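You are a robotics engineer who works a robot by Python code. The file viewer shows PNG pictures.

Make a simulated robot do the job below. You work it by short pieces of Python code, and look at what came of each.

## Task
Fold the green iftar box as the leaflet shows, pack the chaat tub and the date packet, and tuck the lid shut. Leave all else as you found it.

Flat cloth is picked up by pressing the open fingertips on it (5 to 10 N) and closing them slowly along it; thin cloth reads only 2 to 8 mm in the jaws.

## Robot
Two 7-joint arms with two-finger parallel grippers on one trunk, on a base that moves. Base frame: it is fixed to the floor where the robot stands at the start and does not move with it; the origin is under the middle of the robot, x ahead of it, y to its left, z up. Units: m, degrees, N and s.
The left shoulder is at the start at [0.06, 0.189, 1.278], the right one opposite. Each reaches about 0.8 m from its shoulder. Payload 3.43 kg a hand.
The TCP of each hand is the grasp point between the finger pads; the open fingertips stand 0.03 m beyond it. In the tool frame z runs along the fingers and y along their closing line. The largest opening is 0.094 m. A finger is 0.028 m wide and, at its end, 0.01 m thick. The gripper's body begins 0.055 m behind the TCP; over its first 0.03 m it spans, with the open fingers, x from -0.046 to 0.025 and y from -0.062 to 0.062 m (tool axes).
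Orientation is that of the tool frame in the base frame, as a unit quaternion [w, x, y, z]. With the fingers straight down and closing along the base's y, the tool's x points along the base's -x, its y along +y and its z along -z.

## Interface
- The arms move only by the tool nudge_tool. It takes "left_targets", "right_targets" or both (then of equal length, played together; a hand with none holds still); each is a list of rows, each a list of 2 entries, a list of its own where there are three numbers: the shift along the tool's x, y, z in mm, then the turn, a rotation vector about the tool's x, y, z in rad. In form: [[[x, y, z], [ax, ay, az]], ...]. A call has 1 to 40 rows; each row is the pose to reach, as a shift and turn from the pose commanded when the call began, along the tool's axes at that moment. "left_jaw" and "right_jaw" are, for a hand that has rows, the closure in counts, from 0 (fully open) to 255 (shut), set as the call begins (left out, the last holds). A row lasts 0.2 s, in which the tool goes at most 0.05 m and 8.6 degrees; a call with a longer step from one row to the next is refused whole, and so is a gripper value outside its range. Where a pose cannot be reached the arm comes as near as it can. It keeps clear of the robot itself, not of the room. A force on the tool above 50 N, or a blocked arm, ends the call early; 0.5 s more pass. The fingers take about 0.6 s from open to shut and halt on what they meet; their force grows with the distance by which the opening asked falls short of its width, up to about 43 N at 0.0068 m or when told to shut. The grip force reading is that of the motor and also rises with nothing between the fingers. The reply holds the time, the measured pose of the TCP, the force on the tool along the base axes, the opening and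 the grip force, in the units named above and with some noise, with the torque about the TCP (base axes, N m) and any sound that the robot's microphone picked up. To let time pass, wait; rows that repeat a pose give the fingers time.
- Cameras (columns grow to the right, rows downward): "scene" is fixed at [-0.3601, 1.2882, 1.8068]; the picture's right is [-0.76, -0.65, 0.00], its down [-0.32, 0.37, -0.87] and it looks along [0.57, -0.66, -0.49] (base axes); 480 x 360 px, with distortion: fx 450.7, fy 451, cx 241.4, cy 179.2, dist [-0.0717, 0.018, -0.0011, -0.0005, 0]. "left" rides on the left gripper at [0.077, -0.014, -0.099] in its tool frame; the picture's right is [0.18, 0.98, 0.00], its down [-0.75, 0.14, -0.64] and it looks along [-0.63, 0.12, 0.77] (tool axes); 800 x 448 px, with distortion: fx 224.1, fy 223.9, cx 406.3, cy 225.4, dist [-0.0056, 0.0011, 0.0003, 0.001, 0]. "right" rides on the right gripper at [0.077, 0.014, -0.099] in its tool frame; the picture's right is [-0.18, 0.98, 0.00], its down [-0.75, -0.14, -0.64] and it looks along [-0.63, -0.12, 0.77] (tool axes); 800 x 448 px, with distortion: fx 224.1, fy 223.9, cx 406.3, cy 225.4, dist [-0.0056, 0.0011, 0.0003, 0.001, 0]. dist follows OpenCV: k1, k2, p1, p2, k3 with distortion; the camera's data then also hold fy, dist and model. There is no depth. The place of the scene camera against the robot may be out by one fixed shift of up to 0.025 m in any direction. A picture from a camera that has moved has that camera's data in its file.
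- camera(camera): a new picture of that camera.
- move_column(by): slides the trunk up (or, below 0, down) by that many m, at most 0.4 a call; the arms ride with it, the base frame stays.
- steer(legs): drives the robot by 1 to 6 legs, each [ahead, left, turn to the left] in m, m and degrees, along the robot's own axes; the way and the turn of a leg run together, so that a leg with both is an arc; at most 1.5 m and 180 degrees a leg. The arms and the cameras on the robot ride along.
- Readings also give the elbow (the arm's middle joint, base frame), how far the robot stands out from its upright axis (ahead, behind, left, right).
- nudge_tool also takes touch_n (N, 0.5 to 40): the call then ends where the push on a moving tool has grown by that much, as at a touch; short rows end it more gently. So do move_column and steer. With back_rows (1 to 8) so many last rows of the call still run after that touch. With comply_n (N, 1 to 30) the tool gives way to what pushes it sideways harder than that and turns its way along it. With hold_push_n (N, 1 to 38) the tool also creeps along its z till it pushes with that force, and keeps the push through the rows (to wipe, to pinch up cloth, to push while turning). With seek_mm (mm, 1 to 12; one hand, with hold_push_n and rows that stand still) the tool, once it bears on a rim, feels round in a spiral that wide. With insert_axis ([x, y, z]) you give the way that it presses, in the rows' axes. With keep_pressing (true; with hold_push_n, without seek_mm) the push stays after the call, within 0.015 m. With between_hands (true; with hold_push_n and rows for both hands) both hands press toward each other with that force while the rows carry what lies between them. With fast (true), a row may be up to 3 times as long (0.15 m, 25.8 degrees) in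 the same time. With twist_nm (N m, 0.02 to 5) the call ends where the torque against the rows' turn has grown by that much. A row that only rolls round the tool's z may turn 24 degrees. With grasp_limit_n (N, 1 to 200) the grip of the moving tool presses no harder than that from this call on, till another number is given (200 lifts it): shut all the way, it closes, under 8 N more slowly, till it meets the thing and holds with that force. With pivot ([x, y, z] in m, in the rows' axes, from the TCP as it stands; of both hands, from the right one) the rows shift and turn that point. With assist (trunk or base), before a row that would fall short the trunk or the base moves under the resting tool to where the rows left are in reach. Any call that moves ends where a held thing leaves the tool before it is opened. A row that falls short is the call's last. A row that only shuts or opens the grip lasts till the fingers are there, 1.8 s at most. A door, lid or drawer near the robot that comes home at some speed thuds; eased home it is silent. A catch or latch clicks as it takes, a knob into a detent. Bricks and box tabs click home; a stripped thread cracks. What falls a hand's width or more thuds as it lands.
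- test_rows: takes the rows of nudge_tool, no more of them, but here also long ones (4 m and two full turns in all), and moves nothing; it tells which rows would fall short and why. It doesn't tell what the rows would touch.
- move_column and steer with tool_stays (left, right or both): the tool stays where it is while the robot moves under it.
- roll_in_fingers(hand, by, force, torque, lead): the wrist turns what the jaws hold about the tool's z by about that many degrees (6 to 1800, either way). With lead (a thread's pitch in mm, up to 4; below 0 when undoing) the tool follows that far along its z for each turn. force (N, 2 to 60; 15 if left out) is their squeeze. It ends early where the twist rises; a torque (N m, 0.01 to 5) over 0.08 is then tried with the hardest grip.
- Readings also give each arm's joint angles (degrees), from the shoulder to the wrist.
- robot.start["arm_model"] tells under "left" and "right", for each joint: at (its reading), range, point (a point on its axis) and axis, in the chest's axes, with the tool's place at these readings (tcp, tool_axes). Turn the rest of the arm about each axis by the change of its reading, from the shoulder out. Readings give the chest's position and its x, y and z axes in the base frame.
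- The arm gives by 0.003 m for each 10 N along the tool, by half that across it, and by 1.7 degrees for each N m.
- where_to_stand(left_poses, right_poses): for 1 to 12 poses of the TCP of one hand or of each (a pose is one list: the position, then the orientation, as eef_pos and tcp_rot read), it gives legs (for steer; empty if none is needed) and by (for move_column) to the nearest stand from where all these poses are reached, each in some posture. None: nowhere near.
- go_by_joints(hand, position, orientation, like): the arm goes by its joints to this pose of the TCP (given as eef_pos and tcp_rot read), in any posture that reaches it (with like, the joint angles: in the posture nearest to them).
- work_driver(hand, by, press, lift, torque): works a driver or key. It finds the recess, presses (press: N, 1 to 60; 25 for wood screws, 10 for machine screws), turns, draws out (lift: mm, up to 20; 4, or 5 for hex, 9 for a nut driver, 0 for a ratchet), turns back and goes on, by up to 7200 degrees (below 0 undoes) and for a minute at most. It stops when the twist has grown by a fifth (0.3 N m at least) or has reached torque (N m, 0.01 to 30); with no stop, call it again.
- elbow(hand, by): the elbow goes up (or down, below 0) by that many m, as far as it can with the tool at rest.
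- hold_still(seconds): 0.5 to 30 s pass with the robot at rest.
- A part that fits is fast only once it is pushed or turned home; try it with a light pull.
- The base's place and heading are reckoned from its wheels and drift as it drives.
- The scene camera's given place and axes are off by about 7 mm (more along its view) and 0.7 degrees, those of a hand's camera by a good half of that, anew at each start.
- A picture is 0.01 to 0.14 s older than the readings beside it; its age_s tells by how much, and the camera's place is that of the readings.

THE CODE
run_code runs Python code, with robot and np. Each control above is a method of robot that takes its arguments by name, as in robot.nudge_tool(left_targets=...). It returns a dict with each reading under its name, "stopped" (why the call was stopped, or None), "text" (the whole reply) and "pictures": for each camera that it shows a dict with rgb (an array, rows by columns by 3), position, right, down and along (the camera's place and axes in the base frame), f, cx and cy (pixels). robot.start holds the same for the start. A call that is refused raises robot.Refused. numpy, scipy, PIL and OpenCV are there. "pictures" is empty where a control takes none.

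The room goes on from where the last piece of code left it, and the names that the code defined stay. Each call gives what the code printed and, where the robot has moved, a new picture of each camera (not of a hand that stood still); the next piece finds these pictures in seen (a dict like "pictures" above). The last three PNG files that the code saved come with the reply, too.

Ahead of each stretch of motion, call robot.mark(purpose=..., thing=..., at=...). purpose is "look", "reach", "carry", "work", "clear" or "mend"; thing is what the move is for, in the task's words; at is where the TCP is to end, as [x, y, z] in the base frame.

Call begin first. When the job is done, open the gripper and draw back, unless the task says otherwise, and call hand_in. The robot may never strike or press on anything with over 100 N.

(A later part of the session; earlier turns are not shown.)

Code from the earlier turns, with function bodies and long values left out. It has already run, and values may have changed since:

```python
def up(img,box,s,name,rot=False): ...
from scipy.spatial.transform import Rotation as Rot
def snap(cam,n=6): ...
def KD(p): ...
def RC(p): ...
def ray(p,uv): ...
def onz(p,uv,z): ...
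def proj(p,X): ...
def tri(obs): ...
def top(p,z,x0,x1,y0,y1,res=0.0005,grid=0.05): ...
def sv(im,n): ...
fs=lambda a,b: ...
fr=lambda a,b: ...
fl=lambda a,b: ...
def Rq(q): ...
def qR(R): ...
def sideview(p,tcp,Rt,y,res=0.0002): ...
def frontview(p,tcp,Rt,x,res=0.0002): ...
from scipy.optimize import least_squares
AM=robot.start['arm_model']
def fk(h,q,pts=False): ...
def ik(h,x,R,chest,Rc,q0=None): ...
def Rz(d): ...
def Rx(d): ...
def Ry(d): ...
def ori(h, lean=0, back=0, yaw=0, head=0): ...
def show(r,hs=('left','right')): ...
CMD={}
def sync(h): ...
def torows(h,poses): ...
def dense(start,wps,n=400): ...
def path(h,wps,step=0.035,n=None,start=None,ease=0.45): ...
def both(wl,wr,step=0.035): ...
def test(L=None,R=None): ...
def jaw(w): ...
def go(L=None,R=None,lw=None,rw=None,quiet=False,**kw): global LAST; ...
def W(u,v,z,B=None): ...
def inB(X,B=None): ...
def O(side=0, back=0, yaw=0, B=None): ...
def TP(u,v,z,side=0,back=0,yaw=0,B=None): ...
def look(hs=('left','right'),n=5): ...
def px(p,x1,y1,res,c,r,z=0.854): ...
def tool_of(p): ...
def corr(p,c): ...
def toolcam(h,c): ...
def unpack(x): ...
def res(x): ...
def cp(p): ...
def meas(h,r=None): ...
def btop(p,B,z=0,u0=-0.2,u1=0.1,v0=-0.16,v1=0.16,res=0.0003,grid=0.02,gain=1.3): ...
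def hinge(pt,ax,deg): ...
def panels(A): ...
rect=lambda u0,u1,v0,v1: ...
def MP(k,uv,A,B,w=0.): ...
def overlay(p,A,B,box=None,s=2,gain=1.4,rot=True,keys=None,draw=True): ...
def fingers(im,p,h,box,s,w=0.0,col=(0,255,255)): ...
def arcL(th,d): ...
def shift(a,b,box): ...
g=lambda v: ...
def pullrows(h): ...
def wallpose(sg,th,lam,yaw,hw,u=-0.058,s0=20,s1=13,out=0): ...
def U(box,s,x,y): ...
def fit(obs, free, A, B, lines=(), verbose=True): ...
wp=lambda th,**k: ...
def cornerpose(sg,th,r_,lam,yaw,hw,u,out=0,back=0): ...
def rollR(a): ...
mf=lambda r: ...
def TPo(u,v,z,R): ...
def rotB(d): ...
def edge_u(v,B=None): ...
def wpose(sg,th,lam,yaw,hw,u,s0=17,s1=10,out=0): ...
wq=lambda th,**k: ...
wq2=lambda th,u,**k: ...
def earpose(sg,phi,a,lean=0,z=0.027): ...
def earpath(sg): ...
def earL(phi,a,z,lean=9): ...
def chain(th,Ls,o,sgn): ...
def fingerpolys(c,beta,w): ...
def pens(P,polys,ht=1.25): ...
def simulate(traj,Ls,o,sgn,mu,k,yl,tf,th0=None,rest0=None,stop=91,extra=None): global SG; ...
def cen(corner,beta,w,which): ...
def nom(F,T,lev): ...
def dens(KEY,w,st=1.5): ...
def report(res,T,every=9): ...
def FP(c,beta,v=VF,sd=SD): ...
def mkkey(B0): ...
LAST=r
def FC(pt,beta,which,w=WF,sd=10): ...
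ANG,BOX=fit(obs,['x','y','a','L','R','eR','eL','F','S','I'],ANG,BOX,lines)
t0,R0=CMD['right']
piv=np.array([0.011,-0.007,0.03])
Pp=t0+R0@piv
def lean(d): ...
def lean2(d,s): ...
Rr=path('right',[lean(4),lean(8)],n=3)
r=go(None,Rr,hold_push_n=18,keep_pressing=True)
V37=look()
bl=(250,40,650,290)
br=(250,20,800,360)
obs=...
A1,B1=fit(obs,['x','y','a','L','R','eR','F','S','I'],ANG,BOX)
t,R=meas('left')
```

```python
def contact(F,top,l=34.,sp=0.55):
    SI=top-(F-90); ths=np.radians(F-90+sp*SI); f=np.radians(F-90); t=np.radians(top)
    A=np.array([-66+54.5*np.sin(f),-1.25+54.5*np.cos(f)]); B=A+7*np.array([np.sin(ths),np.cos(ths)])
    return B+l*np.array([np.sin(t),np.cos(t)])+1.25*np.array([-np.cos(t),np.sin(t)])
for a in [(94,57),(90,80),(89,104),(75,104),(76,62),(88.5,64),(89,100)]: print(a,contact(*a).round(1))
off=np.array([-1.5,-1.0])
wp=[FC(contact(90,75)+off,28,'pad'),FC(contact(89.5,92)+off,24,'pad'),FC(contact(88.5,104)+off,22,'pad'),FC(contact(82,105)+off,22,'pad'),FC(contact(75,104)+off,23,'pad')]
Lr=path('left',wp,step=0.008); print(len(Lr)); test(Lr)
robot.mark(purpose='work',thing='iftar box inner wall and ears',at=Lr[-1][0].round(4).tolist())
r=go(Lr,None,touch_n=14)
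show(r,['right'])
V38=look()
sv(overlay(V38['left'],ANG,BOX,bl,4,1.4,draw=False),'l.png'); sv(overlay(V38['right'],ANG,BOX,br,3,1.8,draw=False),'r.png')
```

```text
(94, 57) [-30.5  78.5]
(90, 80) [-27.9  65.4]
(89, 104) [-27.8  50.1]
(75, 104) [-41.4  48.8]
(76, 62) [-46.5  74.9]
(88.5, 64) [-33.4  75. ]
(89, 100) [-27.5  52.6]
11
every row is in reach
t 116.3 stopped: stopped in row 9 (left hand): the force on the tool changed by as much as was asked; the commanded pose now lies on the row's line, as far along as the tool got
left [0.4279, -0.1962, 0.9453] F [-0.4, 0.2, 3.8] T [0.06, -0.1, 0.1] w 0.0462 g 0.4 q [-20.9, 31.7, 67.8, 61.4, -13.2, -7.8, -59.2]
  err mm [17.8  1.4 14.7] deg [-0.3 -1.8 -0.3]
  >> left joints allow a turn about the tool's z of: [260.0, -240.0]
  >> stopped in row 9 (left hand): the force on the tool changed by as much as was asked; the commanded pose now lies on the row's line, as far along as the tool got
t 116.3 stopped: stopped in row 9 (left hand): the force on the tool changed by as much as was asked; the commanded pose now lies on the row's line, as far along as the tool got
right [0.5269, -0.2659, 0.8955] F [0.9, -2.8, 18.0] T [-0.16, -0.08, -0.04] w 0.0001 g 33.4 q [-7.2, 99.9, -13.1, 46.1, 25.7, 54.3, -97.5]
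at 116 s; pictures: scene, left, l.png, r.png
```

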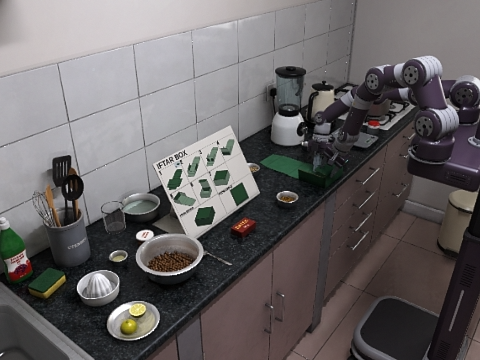

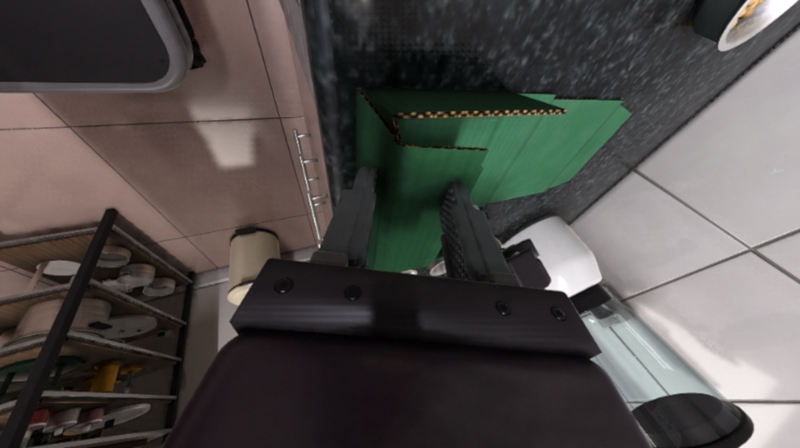

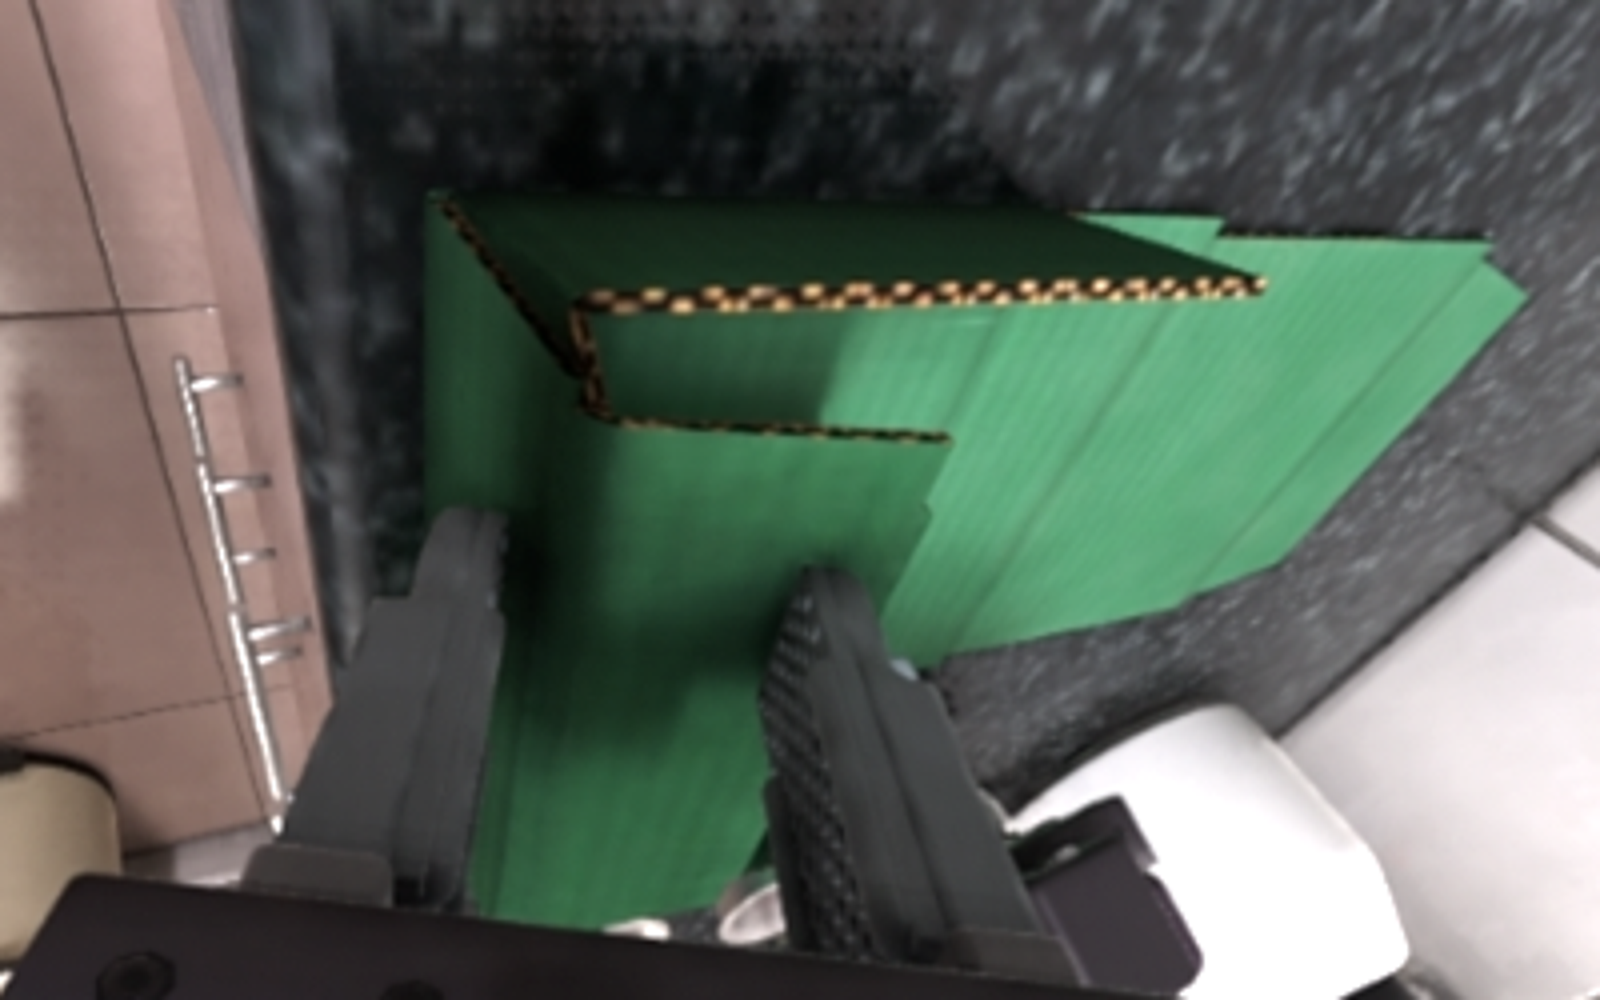

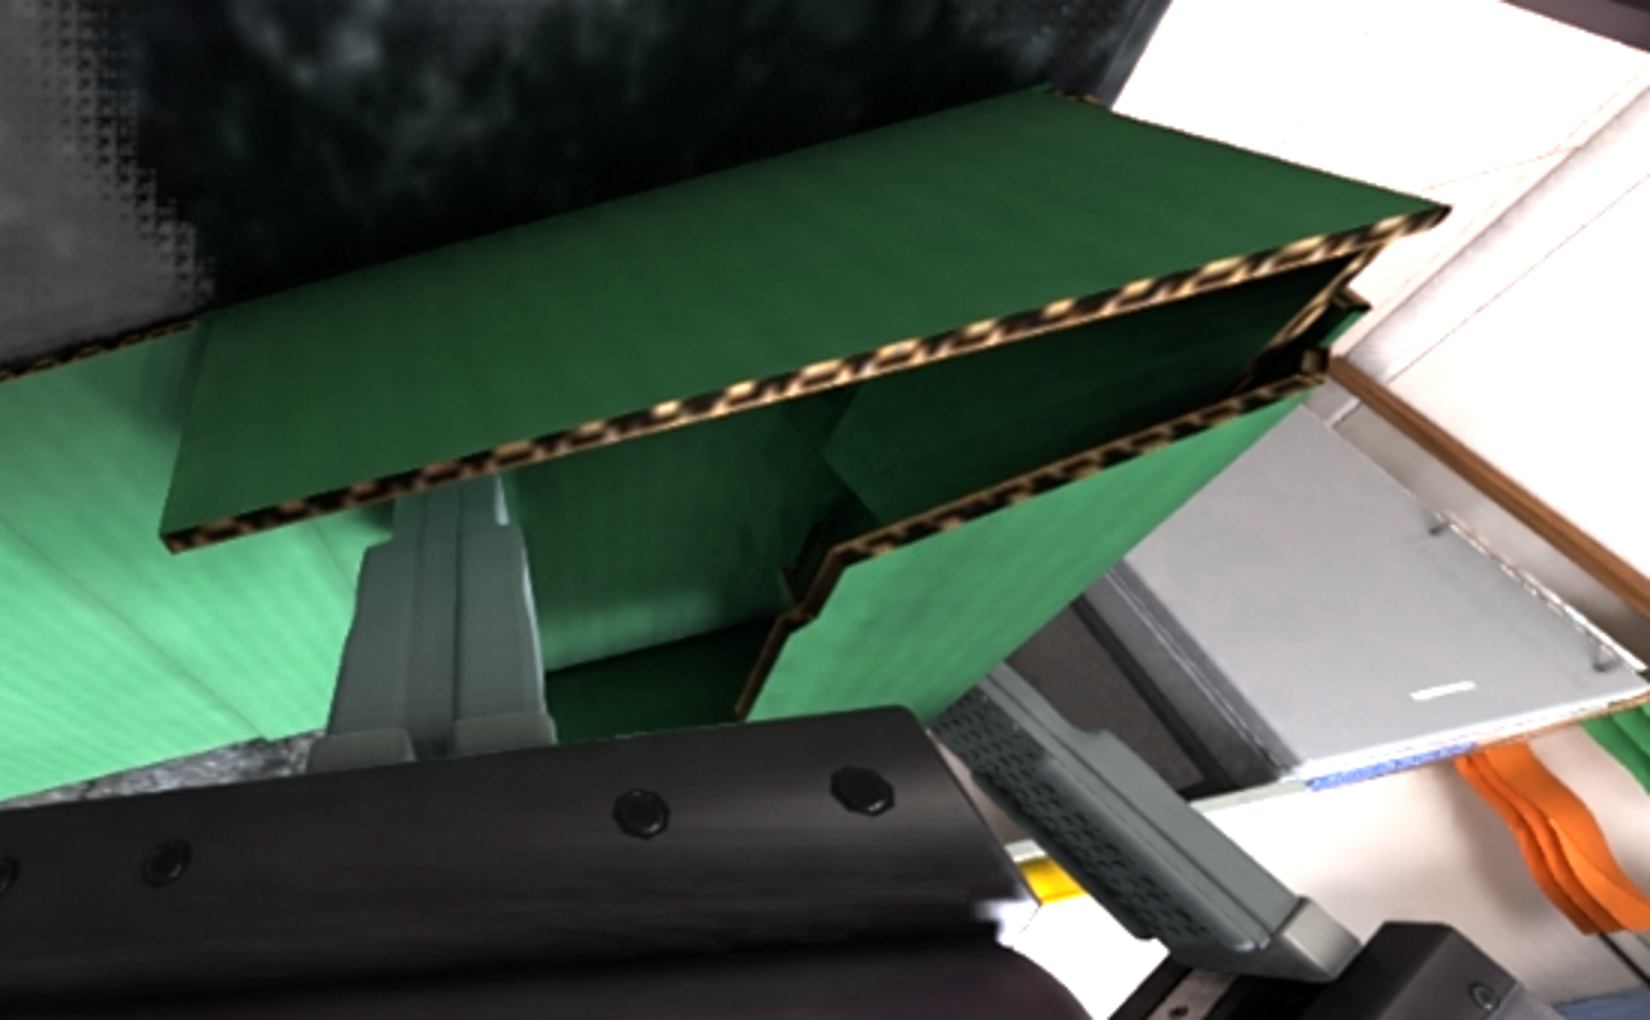

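```python
print(r['text'])
V=V38
obs=[(V['left'],'L',(64.3,132,-1.25),U(bl,4,1266,286)),(V['left'],'L',(-63,132,-1.25),U(bl,4,578,305)),
     (V['left'],'I',(-180.3,71,-1.25),U(bl,4,951,439)),(V['left'],'F',(-120.5,77.7,-1.25),U(bl,4,578,372)),(V['left'],'I',(-127.5,73.7,-1.25),U(bl,4,605,417)),
     (V['right'],'R',(64.3,-132,-1.25),U(br,3,166,544)),(V['right'],'R',(-63,-132,-1.25),U(br,3,1445,216)),
     (V['right'],'eR',(-122.7,-80,0),U(br,3,822,453)),(V['right'],'I',(-180.3,-71,-1.25),U(br,3,838,556)),
     (V['right'],'F',(-120.5,-77.7,-1.25),U(br,3,1362,302)),(V['right'],'I',(-127.5,-73.7,-1.25),U(br,3,1318,375)),
     (V['left'],'D',(246,72.5,0),U(bl,4,1492,240)),(V['left'],'B',(122.5,76.7,0),U(bl,4,1222,218))]
A1,B1=fit(obs,['x','y','a','L','R','eR','F','S','I'],ANG,BOX)
sv(fingers(overlay(V['left'],A1,B1,bl,4,1.4),V['left'],'left',np.array(bl),4,0.0466),'l.png'); sv(overlay(V['right'],A1,B1,br,3,1.8),'r.png')
def pads(B,w=0.046):
    t,R=meas('left')
    for nm,y in (('front',-1),('rear',1)):
        pts=[inB(t+R@np.array([x,y*w/2,0.03]),B)*1000 for x in (-0.0132,0.0132)]; print(nm,np.round(pts,1).tolist())
pads(B1)
for p_,R_ in Lr: print((inB(p_+R_@np.array([0.0132,0.023,0.03]))*1000).round(1),(inB(p_+R_@np.array([0.0132,-0.023,0.03]))*1000).round(1))
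```

```text
clock: 116.3
left_eef_pos: [0.4279, -0.1962, 0.9453]
left_tcp_rot: [0.21, 0.69, 0.687, 0.093]
left_force: [-0.4, 0.2, 3.8]
left_wrist_torque: [0.06, -0.1, 0.1]
left_gripper_width: 0.0462
left_grip_force: 0.4
left_joint angles: [-20.9, 31.7, 67.8, 61.4, -13.2, -7.8, -59.2]
left_elbow: [0.2253, -0.1237, 1.3737]
right_eef_pos: [0.5269, -0.2659, 0.8955]
right_tcp_rot: [-0.074, 0.705, -0.686, -0.167]
right_force: [0.9, -2.8, 18.0]
right_still pressing with: 18
right_wrist_torque: [-0.16, -0.08, -0.04]
right_gripper_width: 0.0001
right_grip_force: 33.4
right_joint angles: [-7.2, 99.9, -13.1, 46.1, 25.7, 54.3, -97.5]
right_elbow: [0.3379, -0.3728, 1.2442]
left joints allow a turn about the tool's z of: [260.0, -240.0]
trunk travel left (down, up): [-0.871, 0.119]
robot x, y, heading: [-0.047, -0.2469, 3.1]
stands out: [0.642, 0.247, 0.273, 0.264]
chest position: [-0.0463, -0.2476, 1.2999]
chest axes: [[0.9983, 0.0584, 0.0], [-0.0584, 0.9983, 0.0003], [0.0, -0.0003, 1.0]]
stopped in row 9 (left hand): the force on the tool changed by as much as was asked; the commanded pose now lies on the row's line, as far along as the tool got
{'x': 487.5, 'y': -236.4, 'a': 2.1, 'L': 80.4, 'R': 80.5, 'eR': 110.0, 'F': 93.9, 'S': 36.0, 'I': 42.3} res [ 0.   0.7  0.2 -0.4  0.8 -0.9 -0.9 -1.6  3.1 -0.5 -0.1 -0.2  0.1  0.
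  0.1 -3.4  5.6 -1.1 -2.9 -3.4 -0.  -3.   1.2 -0.9  0.8 -1.2]
front [[-68.0, 23.7, 48.6], [-65.9, 49.7, 44.2]]
rear [[-26.2, 23.6, 67.9], [-24.2, 49.6, 63.5]]
[-31.5  49.   72.3] [-70.8  48.6  48.4]
[-31.2  49.1  71.2] [-70.9  48.7  47.9]
[-30.8  49.1  69.5] [-71.   48.9  47. ]
[-30.3  49.   67.4] [-71.   49.   45.8]
[-29.5  49.   64.4] [-70.7  49.   43.8]
[-28.6  49.   60.5] [-70.3  49.   40.9]
[-28.6  49.   56.1] [-70.7  49.   37.5]
[-29.4  49.   50.6] [-71.8  49.   32.9]
[-33.4  49.   48.5] [-76.   49.   31.3]
[-38.8  49.   48.1] [-81.4  49.   30.6]
[-42.9  49.   47.8] [-85.3  49.   29.9]
at 116 s; pictures: l.png, r.png
```

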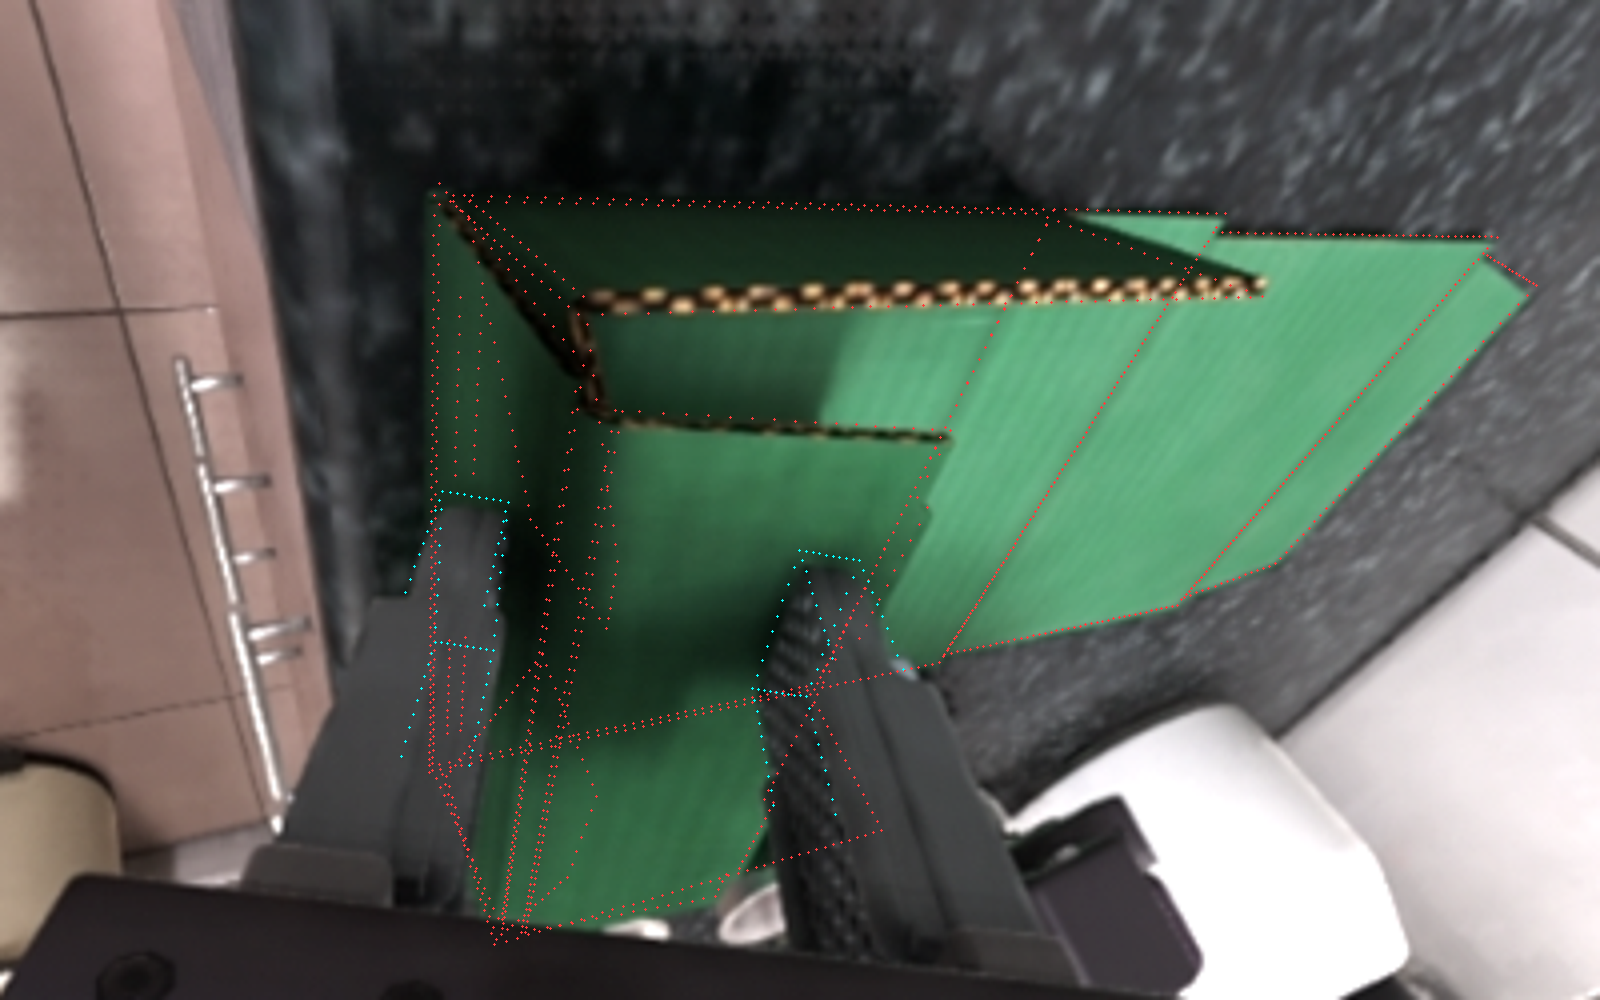

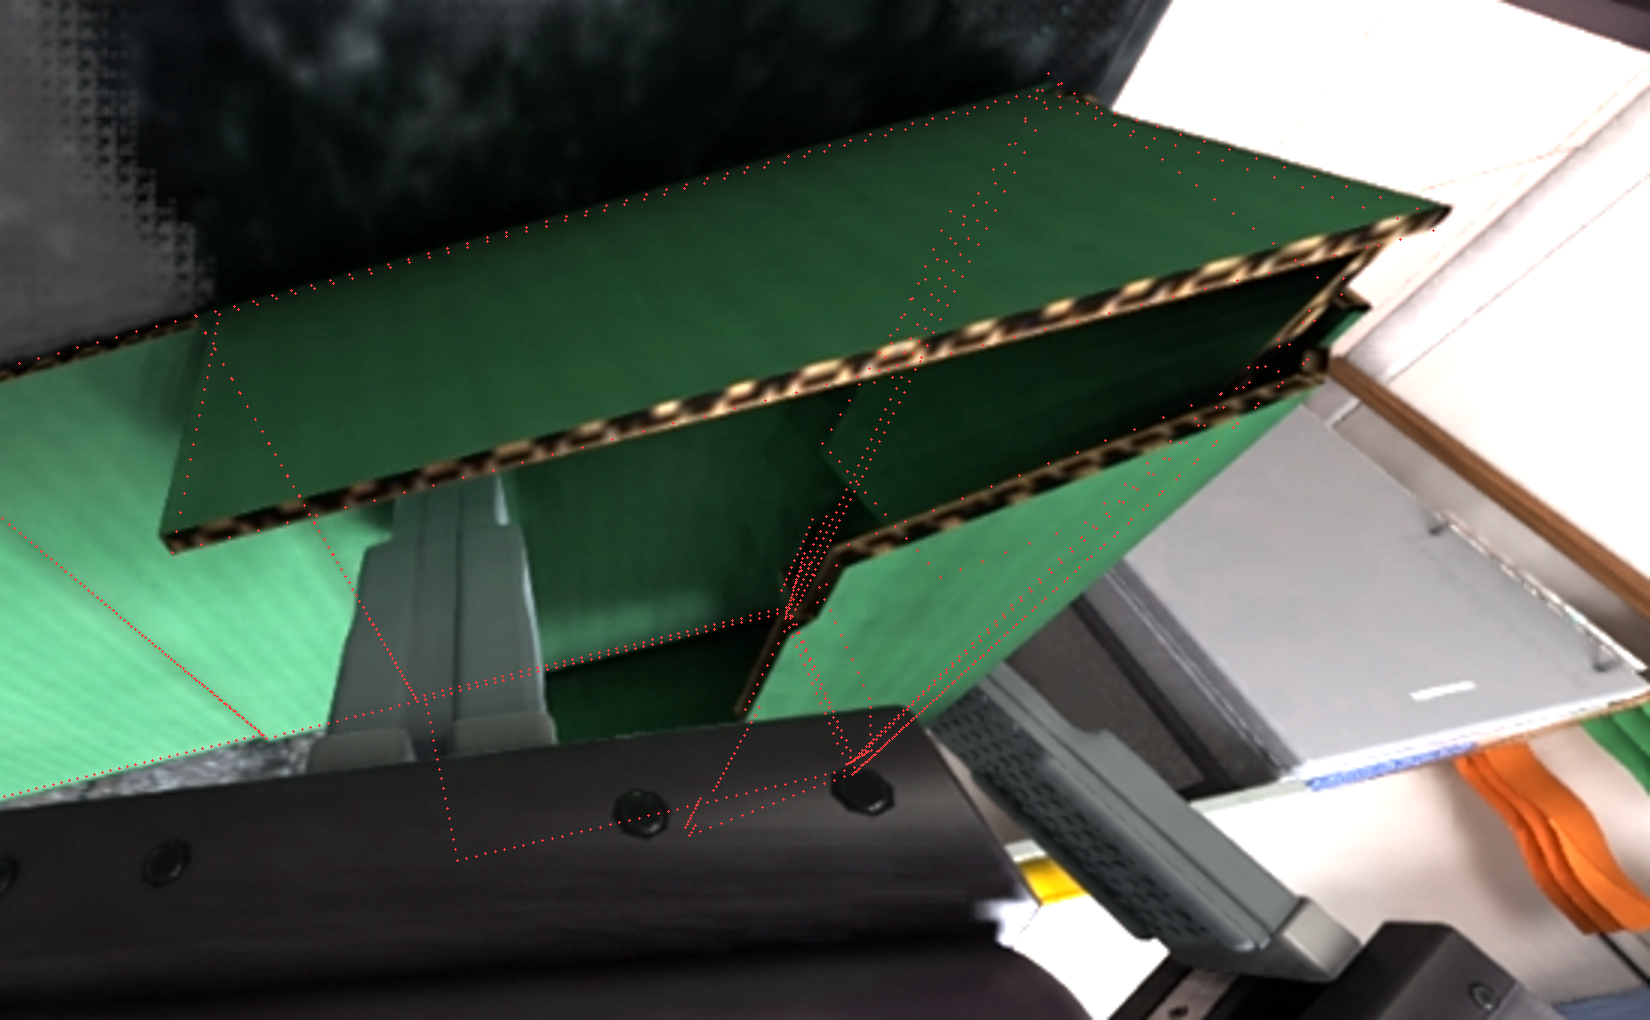

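```python
BOX=B1; ANG=A1
wp=[FC(contact(88,92),24,'pad'),FC(contact(82,99),23,'pad'),FC(contact(74,100),24,'pad')]
Lr=path('left',wp,step=0.007); print(len(Lr))
for p_,R_ in Lr: print((inB(p_+R_@np.array([0.0132,0.023,0.03]))*1000).round(1),(inB(p_+R_@np.array([0.0132,-0.023,0.03]))*1000).round(1))
robot.mark(purpose='work',thing='iftar box inner wall and ears',at=Lr[-1][0].round(4).tolist())
r=go(Lr,None,touch_n=14)
show(r,['right']); pads(BOX)
V39=look()
sv(overlay(V39['left'],ANG,BOX,bl,4,1.4,draw=False),'l.png'); sv(overlay(V39['right'],ANG,BOX,br,3,2.2,draw=False),'r.png')
```

```text
4
[-27.   49.   59.5] [-68.9  49.1  40.6]
[-32.   49.   54.6] [-74.2  49.   36.3]
[-37.8  49.   51.9] [-80.   49.   33.6]
[-42.1  49.   51.2] [-84.2  49.   32.5]
t 117.8 stopped: stopped in row 4 (left hand): the force on the tool changed by as much as was asked; the commanded pose now lies on the row's line, as far along as the tool got
left [0.4247, -0.1965, 0.9435] F [1.3, -0.2, 2.7] T [0.01, -0.12, 0.03] w 0.0462 g 1.3 q [-21.4, 30.4, 71.2, 58.8, -7.4, -7.0, -64.7]
  err mm [14.7  0.9  7.8] deg [ 0.3 -0.9 -0. ]
  >> left joints allow a turn about the tool's z of: [260.0, -240.0]
  >> stopped in row 4 (left hand): the force on the tool changed by as much as was asked; the commanded pose now lies on the row's line, as far along as the tool got
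t 117.8 stopped: stopped in row 4 (left hand): the force on the tool changed by as much as was asked; the commanded pose now lies on the row's line, as far along as the tool got
right [0.5269, -0.2659, 0.8955] F [0.4, -3.8, 18.5] T [-0.16, -0.04, 0.02] w 0.0001 g 33.8 q [-7.2, 99.9, -13.1, 46.1, 25.6, 54.3, -97.4]
front [[-70.7, 23.5, 44.2], [-68.8, 49.5, 40.1]]
rear [[-29.0, 23.4, 63.5], [-27.1, 49.4, 59.5]]
at 118 s; pictures: scene, left, l.png, r.png
```

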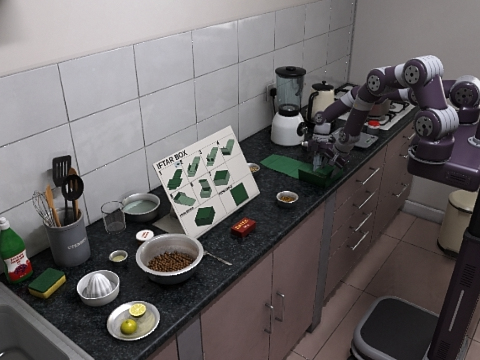

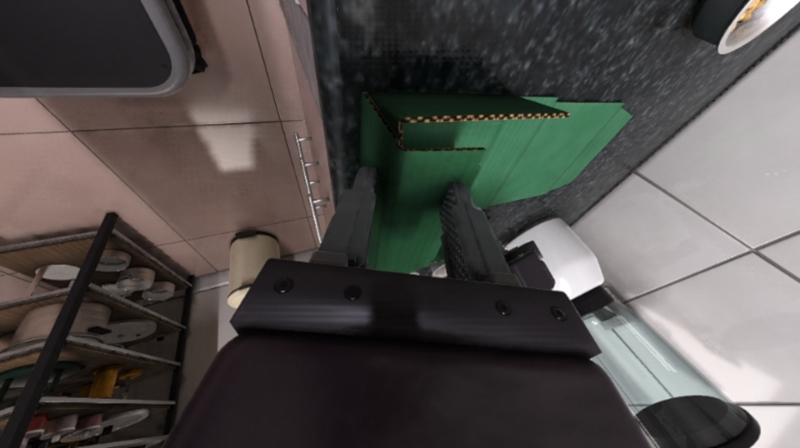

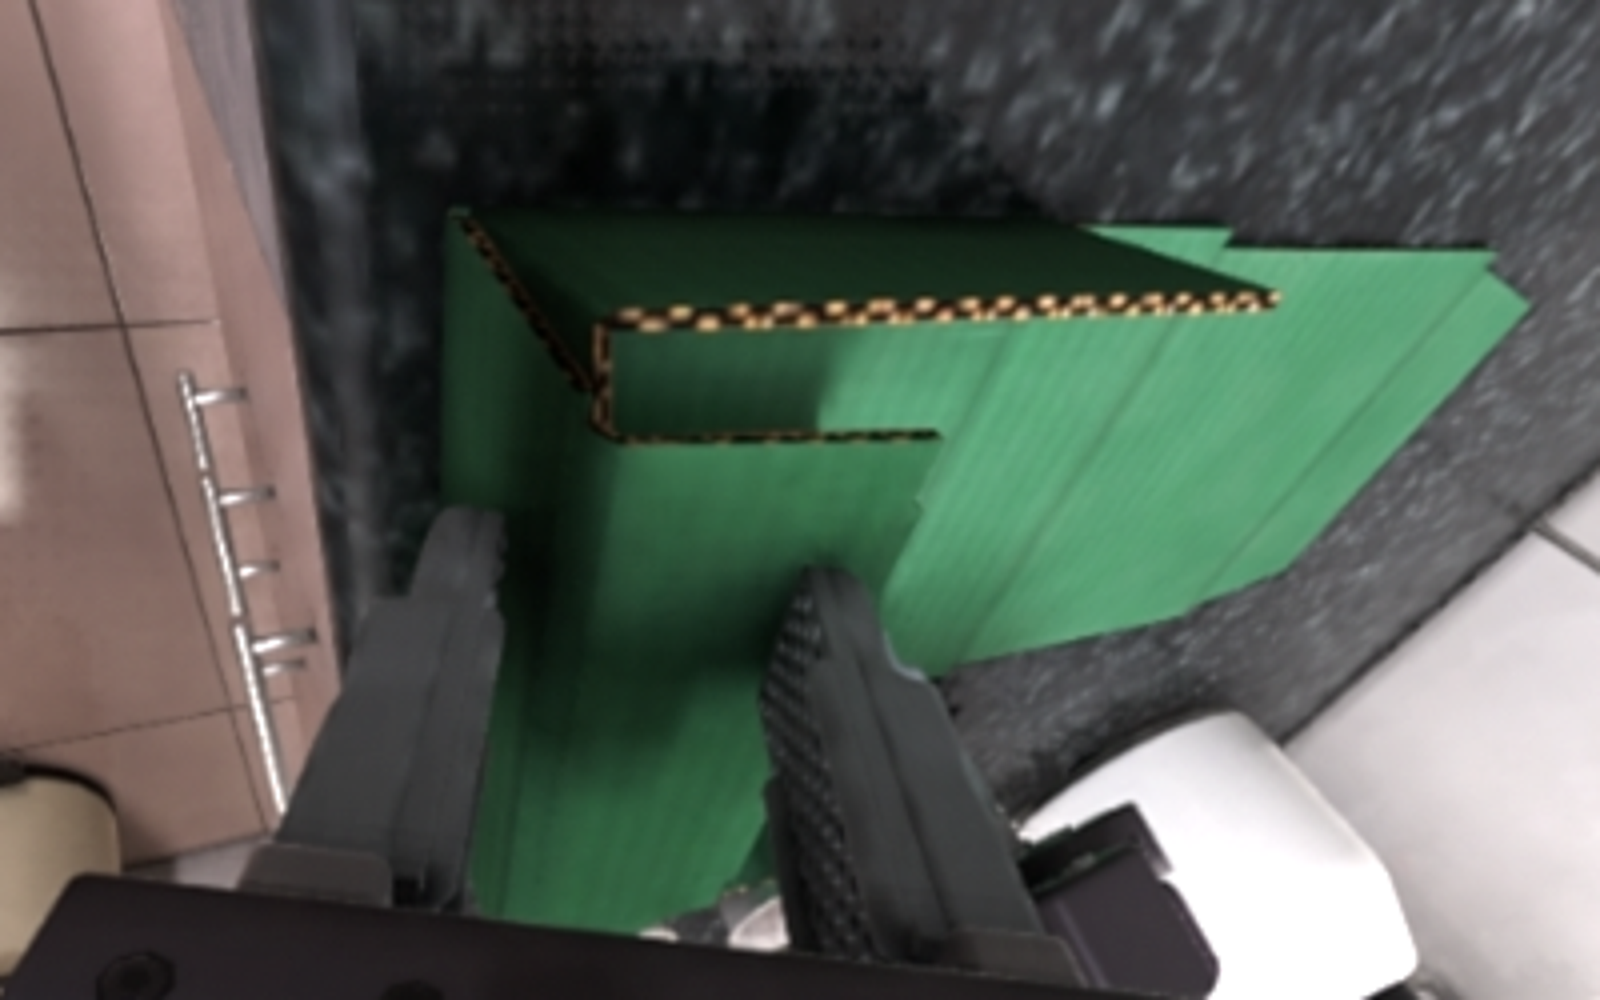

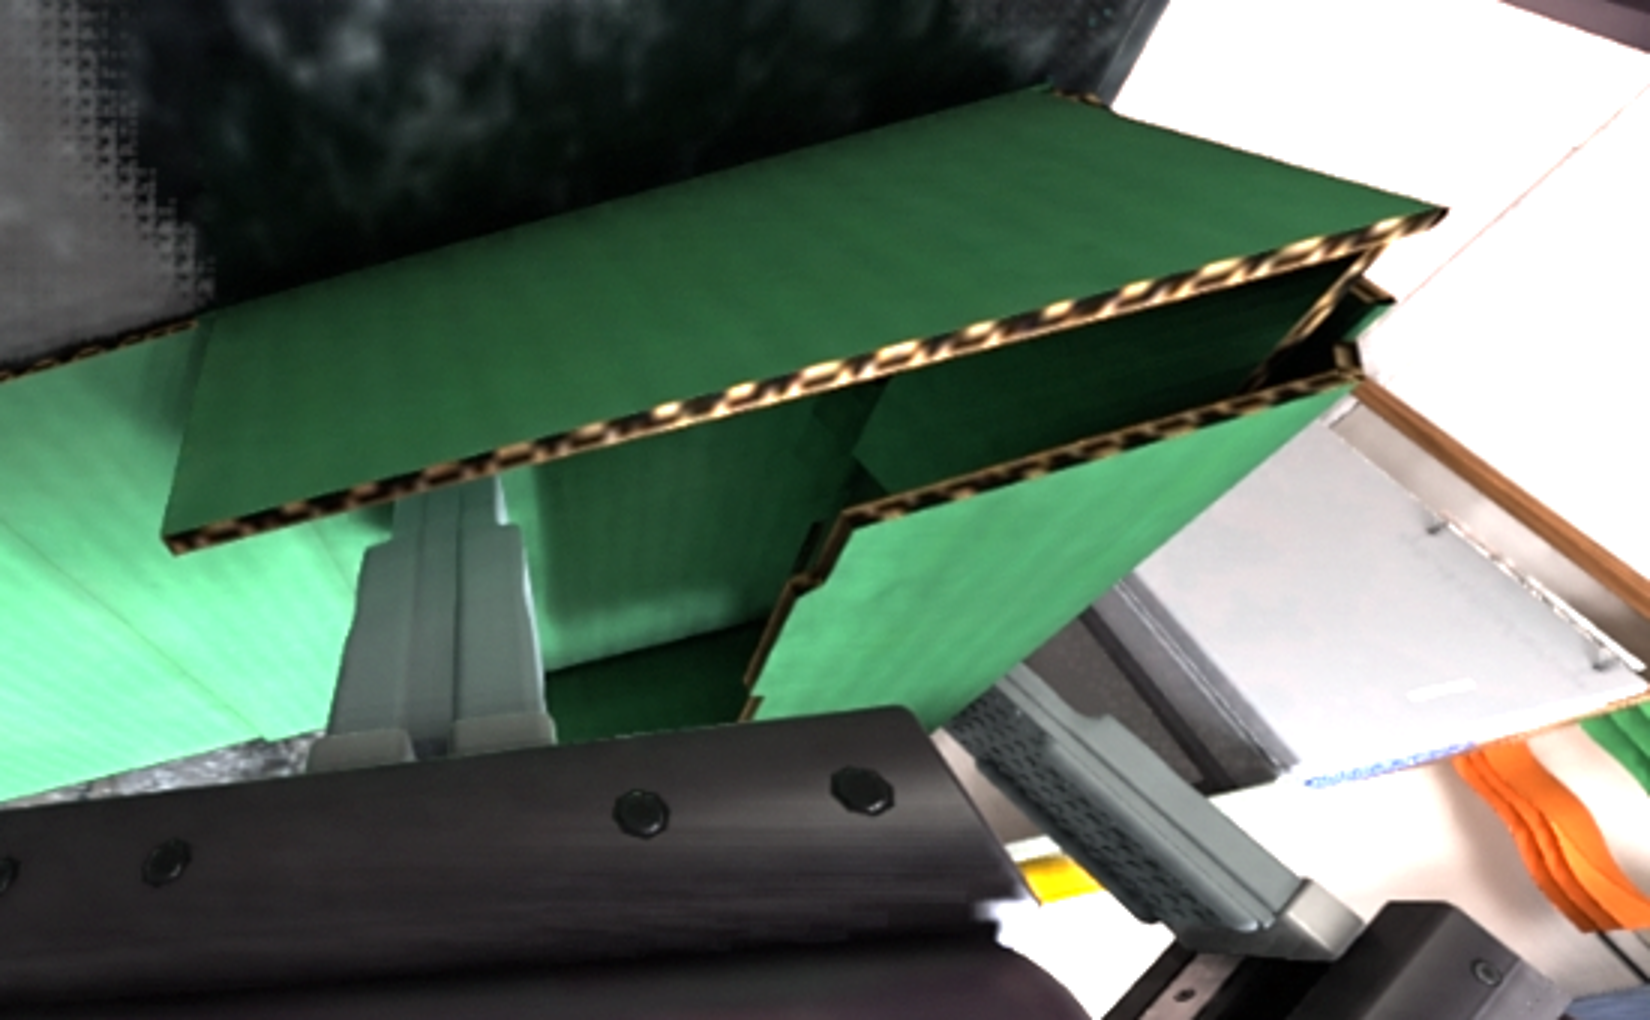

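```python
def OG(sig,beta,gam):
    B2=dict(BOX); B2['a']=BOX['a']-gam; return O(sig,beta,-90,B2)
def PC(C,w,sig,beta,gam):
    # C: the inner pad's front corner (mm, box frame)
    R=OG(sig,beta,gam); return W(*(np.array(C)/1000))-R@np.array([-0.011,w/2000,0.03]),R
def PK(h,s,z,w,sig,beta,gam=45):
    # outer pad's tip: h mm outside the box corner along the diagonal, s mm to the side, at height z
    R=OG(sig,beta,gam); g=np.radians(gam); d=np.array([np.cos(g),-np.sin(g)]); e=np.array([np.sin(g),np.cos(g)])
    p=np.array([-67.25,77.7])-h*d+s*e
    return W(p[0]/1000,p[1]/1000,z/1000)-R@np.array([0,-w/2000,0.03]),R
def corners(P_,w):
    t,R=P_; return {n:(inB(t+R@np.array([x,y*w/2000,0.03]))*1000).round(1).tolist() for n,x,y in (('in-',-0.011,1),('in+',0.011,1),('out-',-0.011,-1),('out+',0.011,-1))}
print(corners(CMD['left'],46))
w1=[PC((-31,26,60.5),56,6,22,8),PC((-35,26.5,58),56,2,19,20)]
w2=[PC((-37,27,57.5),66,1,17,30),PC((-40,27,57),66,0,15,45)]
w3=[PK(0,0,42,66,0,14),PK(0,0,36,66,2,8),PK(0,0,30,66,4,0),PK(0,0,18,27,6,0)]
for p_,w in zip(w1+w2+w3,(56,56,66,66,66,66,66,27)): print(corners(p_,w))
Lr=path('left',w1+w2+w3,step=0.03); print(len(Lr))
wr=[TP(0.036,-0.034,0.04,-20,0,90),TP(0.03,-0.05,0.085,-20,4,90),TP(-0.01,-0.10,0.085,-20,8,90),TP(-0.04,-0.108,0.042,-20,10,90),TP(-0.04,-0.094,0.042,-20,10,90)]
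Rr=path('right',wr,n=len(Lr)); test(Lr,Rr)
q=np.array(LAST['left_joint angles']); ch=np.array(LAST['chest position']); Rc=np.array(LAST['chest axes']).T
for p_,R_ in Lr[::2]:
    q,e=ik('left',p_,R_,ch,Rc,q); print(q.round(),round(e,2))
```

```text
{'in-': [-28.8, 25.5, 63.2], 'in+': [-27.2, 47.2, 59.8], 'out-': [-70.6, 25.6, 43.8], 'out+': [-69.0, 47.3, 40.5]}
{'in-': [-31.0, 26.0, 60.5], 'in+': [-27.1, 47.5, 58.4], 'out-': [-82.4, 33.2, 39.5], 'out+': [-78.5, 54.8, 37.4]}
{'in-': [-35.0, 26.5, 58.0], 'in+': [-27.2, 47.1, 57.3], 'out-': [-84.8, 44.6, 39.8], 'out+': [-77.0, 65.2, 39.0]}
{'in-': [-37.0, 27.0, 57.5], 'in+': [-25.9, 46.0, 57.1], 'out-': [-91.7, 58.6, 38.2], 'out+': [-80.6, 77.6, 37.8]}
{'in-': [-40.0, 27.0, 57.0], 'in+': [-24.4, 42.6, 57.0], 'out-': [-85.1, 72.1, 39.9], 'out+': [-69.5, 87.6, 39.9]}
{'in-': [-29.7, 24.6, 58.0], 'in+': [-14.2, 40.2, 58.0], 'out-': [-75.0, 69.9, 42.0], 'out+': [-59.5, 85.5, 42.0]}
{'in-': [-28.8, 23.7, 45.6], 'in+': [-13.2, 39.2, 44.8], 'out-': [-75.1, 70.0, 36.4], 'out+': [-59.4, 85.4, 35.6]}
{'in-': [-28.3, 23.3, 30.8], 'in+': [-12.8, 38.8, 29.2], 'out-': [-75.0, 69.9, 30.8], 'out+': [-59.5, 85.5, 29.2]}
{'in-': [-55.9, 50.9, 19.1], 'in+': [-40.4, 66.3, 16.9], 'out-': [-75.0, 70.0, 19.1], 'out+': [-59.5, 85.4, 16.9]}
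16
left hand would fall short: row 14, 15, 16 (row 14: joint 5 at its end (1 is at the shoulder); short by 0.005 m and 4.0 degrees; another posture of the arm reaches the last pose; with assist the robot looks for a place from which the rows are in reach)
[-21.  32.  68.  61. -12.  -6. -62.] 0.0
[-21.  36.  59.  67. -21.  -5. -60.] 0.0
[-20.  42.  47.  76. -32.  -5. -58.] 0.0
[-18.  50.  31.  87. -47.  -6. -54.] 0.0
[-16.  58.  16.  95. -64.  -7. -48.] 0.0
[ -16.   68.   -4.  100. -118.   -8.   -2.] 0.0
[ -17.   77.  -12.   95. -162.  -18.   43.] 3.82
[ -16.   80.  -12.   91. -162.  -24.   43.] 18.12
at 118 s; pictures: scene
```

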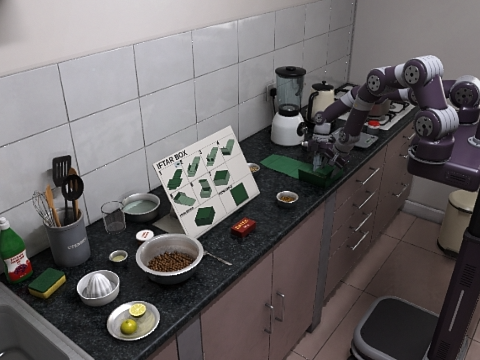

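```python
def PCs(C,w,side,back,gam):
    R=O(side,back,-90-gam); return W(*(np.array(C)/1000))-R@np.array([-0.011,w/2000,0.03]),R
def ikf(h,x,R,ch,Rc,q0):
    m=AM[h]; lo,hi=np.array(m['range']).T; xc=Rc.T@(x-ch); Rr=Rc.T@R
    def f(q):
        a,b=fk(h,q); return np.r_[(a-xc)*1000,Rot.from_matrix(b@Rr.T).as_rotvec()*300,(q-q0)*0.01]
    s=least_squares(f,np.clip(q0,lo+2.1,hi-2.1),bounds=(lo+2,hi-2)); return s.x,np.linalg.norm(s.fun[:6])
for s1,s2 in ((8,6),(7,4),(9,8)):
    w1=[PCs((-31,26,60.5),56,s1,20,7),PCs((-35,26.5,58),56,s2,15,20)]
    w2=[PCs((-37,27,57.5),66,s2+2,12,32),PCs((-40,27,57),66,10,10.5,45)]
    w3=[PK(0,0,42,66,0,14),PK(0,0,36,66,0,8),PK(0,0,30,66,0,0),PK(0,0,18,27,0,0)]
    Lr=path('left',w1+w2+w3,step=0.02); print(s1,s2,len(Lr)); test(Lr)
    q=np.array(LAST['left_joint angles'])
    out=[]
    for p_,R_ in Lr:
        q,e=ikf('left',p_,R_,ch,Rc,q); out.append((int(q[2]),int(q[4]),int(q[5])))
    print(out)
for p_,w in zip(w1+w2,(56,56,66,66)): print(corners(p_,w))
```

```text
8 6 24
left hand would fall short: row 20, 21, 22, 23, 24 (row 20: joint 5 at its end (1 is at the shoulder); short by 0.005 m and 3.0 degrees; another posture of the arm reaches the last pose; with assist the robot looks for a place from which the rows are in reach)
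[(69, -10, -6), (67, -12, -5), (64, -15, -4), (59, -18, -3), (54, -21, -2), (49, -24, -2), (43, -27, -2), (36, -30, -1), (28, -35, -2), (20, -41, -3), (12, -48, -4), (4, -58, -5), (1, -63, -5), (0, -69, -6), (-3, -75, -6), (-5, -83, -7), (-10, -122, -7), (-11, -150, -9), (-12, -161, -12), (-12, -161, -14), (-12, -161, -16), (-12, -161, -17), (-12, -161, -15), (-12, -161, -14)]
7 4 24
every row is in reach
[(69, -8, -5), (69, -9, -3), (69, -9, -1), (68, -10, 0), (65, -10, 1), (62, -10, 2), (60, -9, 4), (59, -10, 6), (57, -7, 7), (57, 1, 7), (58, 6, 9), (60, 10, 11), (63, 15, 12), (65, 19, 13), (67, 22, 15), (69, 24, 17), (64, 19, 19), (60, 13, 22), (57, 8, 25), (55, 4, 29), (52, 1, 32), (51, 0, 35), (52, 0, 33), (54, 0, 32)]
9 8 24
left hand would fall short: row 20, 21, 22, 23, 24 (row 20: joint 5 at its end (1 is at the shoulder); short by 0.004 m and 3.0 degrees; another posture of the arm reaches the last pose; with assist the robot looks for a place from which the rows are in reach)
[(68, -12, -6), (65, -15, -6), (60, -20, -5), (55, -24, -5), (50, -28, -5), (45, -32, -5), (39, -36, -4), (32, -41, -4), (26, -46, -5), (20, -52, -5), (15, -58, -6), (10, -65, -7), (7, -69, -7), (5, -74, -7), (2, -79, -7), (-1, -87, -7), (-8, -124, -7), (-10, -151, -10), (-12, -161, -13), (-12, -161, -14), (-12, -161, -16), (-12, -161, -17), (-12, -161, -15), (-12, -161, -14)]
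{'in-': [-31.0, 26.0, 60.5], 'in+': [-27.3, 47.6, 58.2], 'out-': [-82.9, 32.7, 40.5], 'out+': [-79.2, 54.3, 38.2]}
{'in-': [-35.0, 26.5, 58.0], 'in+': [-27.0, 47.0, 57.2], 'out-': [-85.1, 45.5, 41.8], 'out+': [-77.1, 65.9, 41.0]}
{'in-': [-37.0, 27.0, 57.5], 'in+': [-24.9, 45.4, 56.8], 'out-': [-90.5, 61.4, 39.9], 'out+': [-78.4, 79.8, 39.2]}
{'in-': [-40.0, 27.0, 57.0], 'in+': [-24.2, 42.3, 57.2], 'out-': [-84.4, 73.0, 40.5], 'out+': [-68.6, 88.3, 40.7]}
at 118 s; pictures: scene
```

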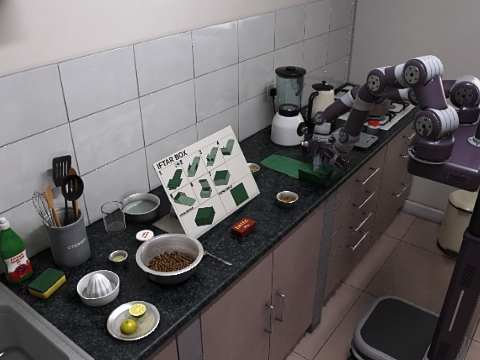

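```python
w1=[PCs((-32,26,60.5),56,6.5,20,6),PCs((-36,26.5,58),56,3,13,20)]
w2=[PCs((-38,27,57.5),66,5.5,11,32),PCs((-40,27,57),66,10,10.5,45)]
robot.mark(purpose='work',thing='iftar box front wall, ears and left side wall',at=w2[-1][0].round(4).tolist())
r=go(path('left',w1,step=0.03),None,lw=0.056)
print(corners(meas('left'),56))
if r['stopped'] is None and np.linalg.norm(r['left_force'])<16 and r['left_joint angles'][5]>0:
    r=go(path('left',w2,step=0.03),None,lw=0.066); print(corners(meas('left'),66))
show(r,['right'])
V40=look()
sv(overlay(V40['left'],ANG,BOX,(200,20,700,300),3.2,1.4,draw=False),'l.png'); sv(overlay(V40['right'],ANG,BOX,br,3,2.2,draw=False),'r.png')
```

```text
t 119.3 stopped: None
left [0.4225, -0.1897, 0.9451] F [0.0, -0.4, 4.2] T [-0.11, -0.16, 0.02] w 0.0567 g 0.8 q [-22.1, 31.8, 70.2, 49.3, -6.5, 15.6, -83.4]
  err mm [ 1.1 -1.3  1.6] deg [-0.1  0.1  0. ]
  >> left joints allow a turn about the tool's z of: [90.0, -250.0]
{'in-': [-34.9, 25.1, 59.6], 'in+': [-27.4, 45.8, 60.2], 'out-': [-86.0, 44.2, 46.8], 'out+': [-78.4, 64.9, 47.4]}
t 121.0 stopped: None
left [0.4252, -0.1763, 0.9438] F [0.2, 0.1, 4.8] T [-0.15, -0.11, -0.01] w 0.0653 g 0.5 q [-15.8, 31.2, 74.8, 43.2, 22.3, 19.7, -141.7]
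  err mm [ 0.5 -1.4  2.5] deg [-0.2  0.3 -0.1]
  >> left joints allow a turn about the tool's z of: [30.0, -360.0]
{'in-': [-39.8, 25.5, 59.6], 'in+': [-23.9, 40.8, 59.6], 'out-': [-84.1, 71.5, 43.1], 'out+': [-68.3, 86.8, 43.2]}
t 121.0 stopped: None
right [0.5269, -0.2658, 0.8955] F [0.1, -3.5, 18.5] T [-0.12, -0.01, 0.02] w 0.0001 g 33.0 q [-7.2, 99.6, -13.2, 46.6, 25.7, 54.1, -97.5]
at 121 s; pictures: scene, left, l.png, r.png
```

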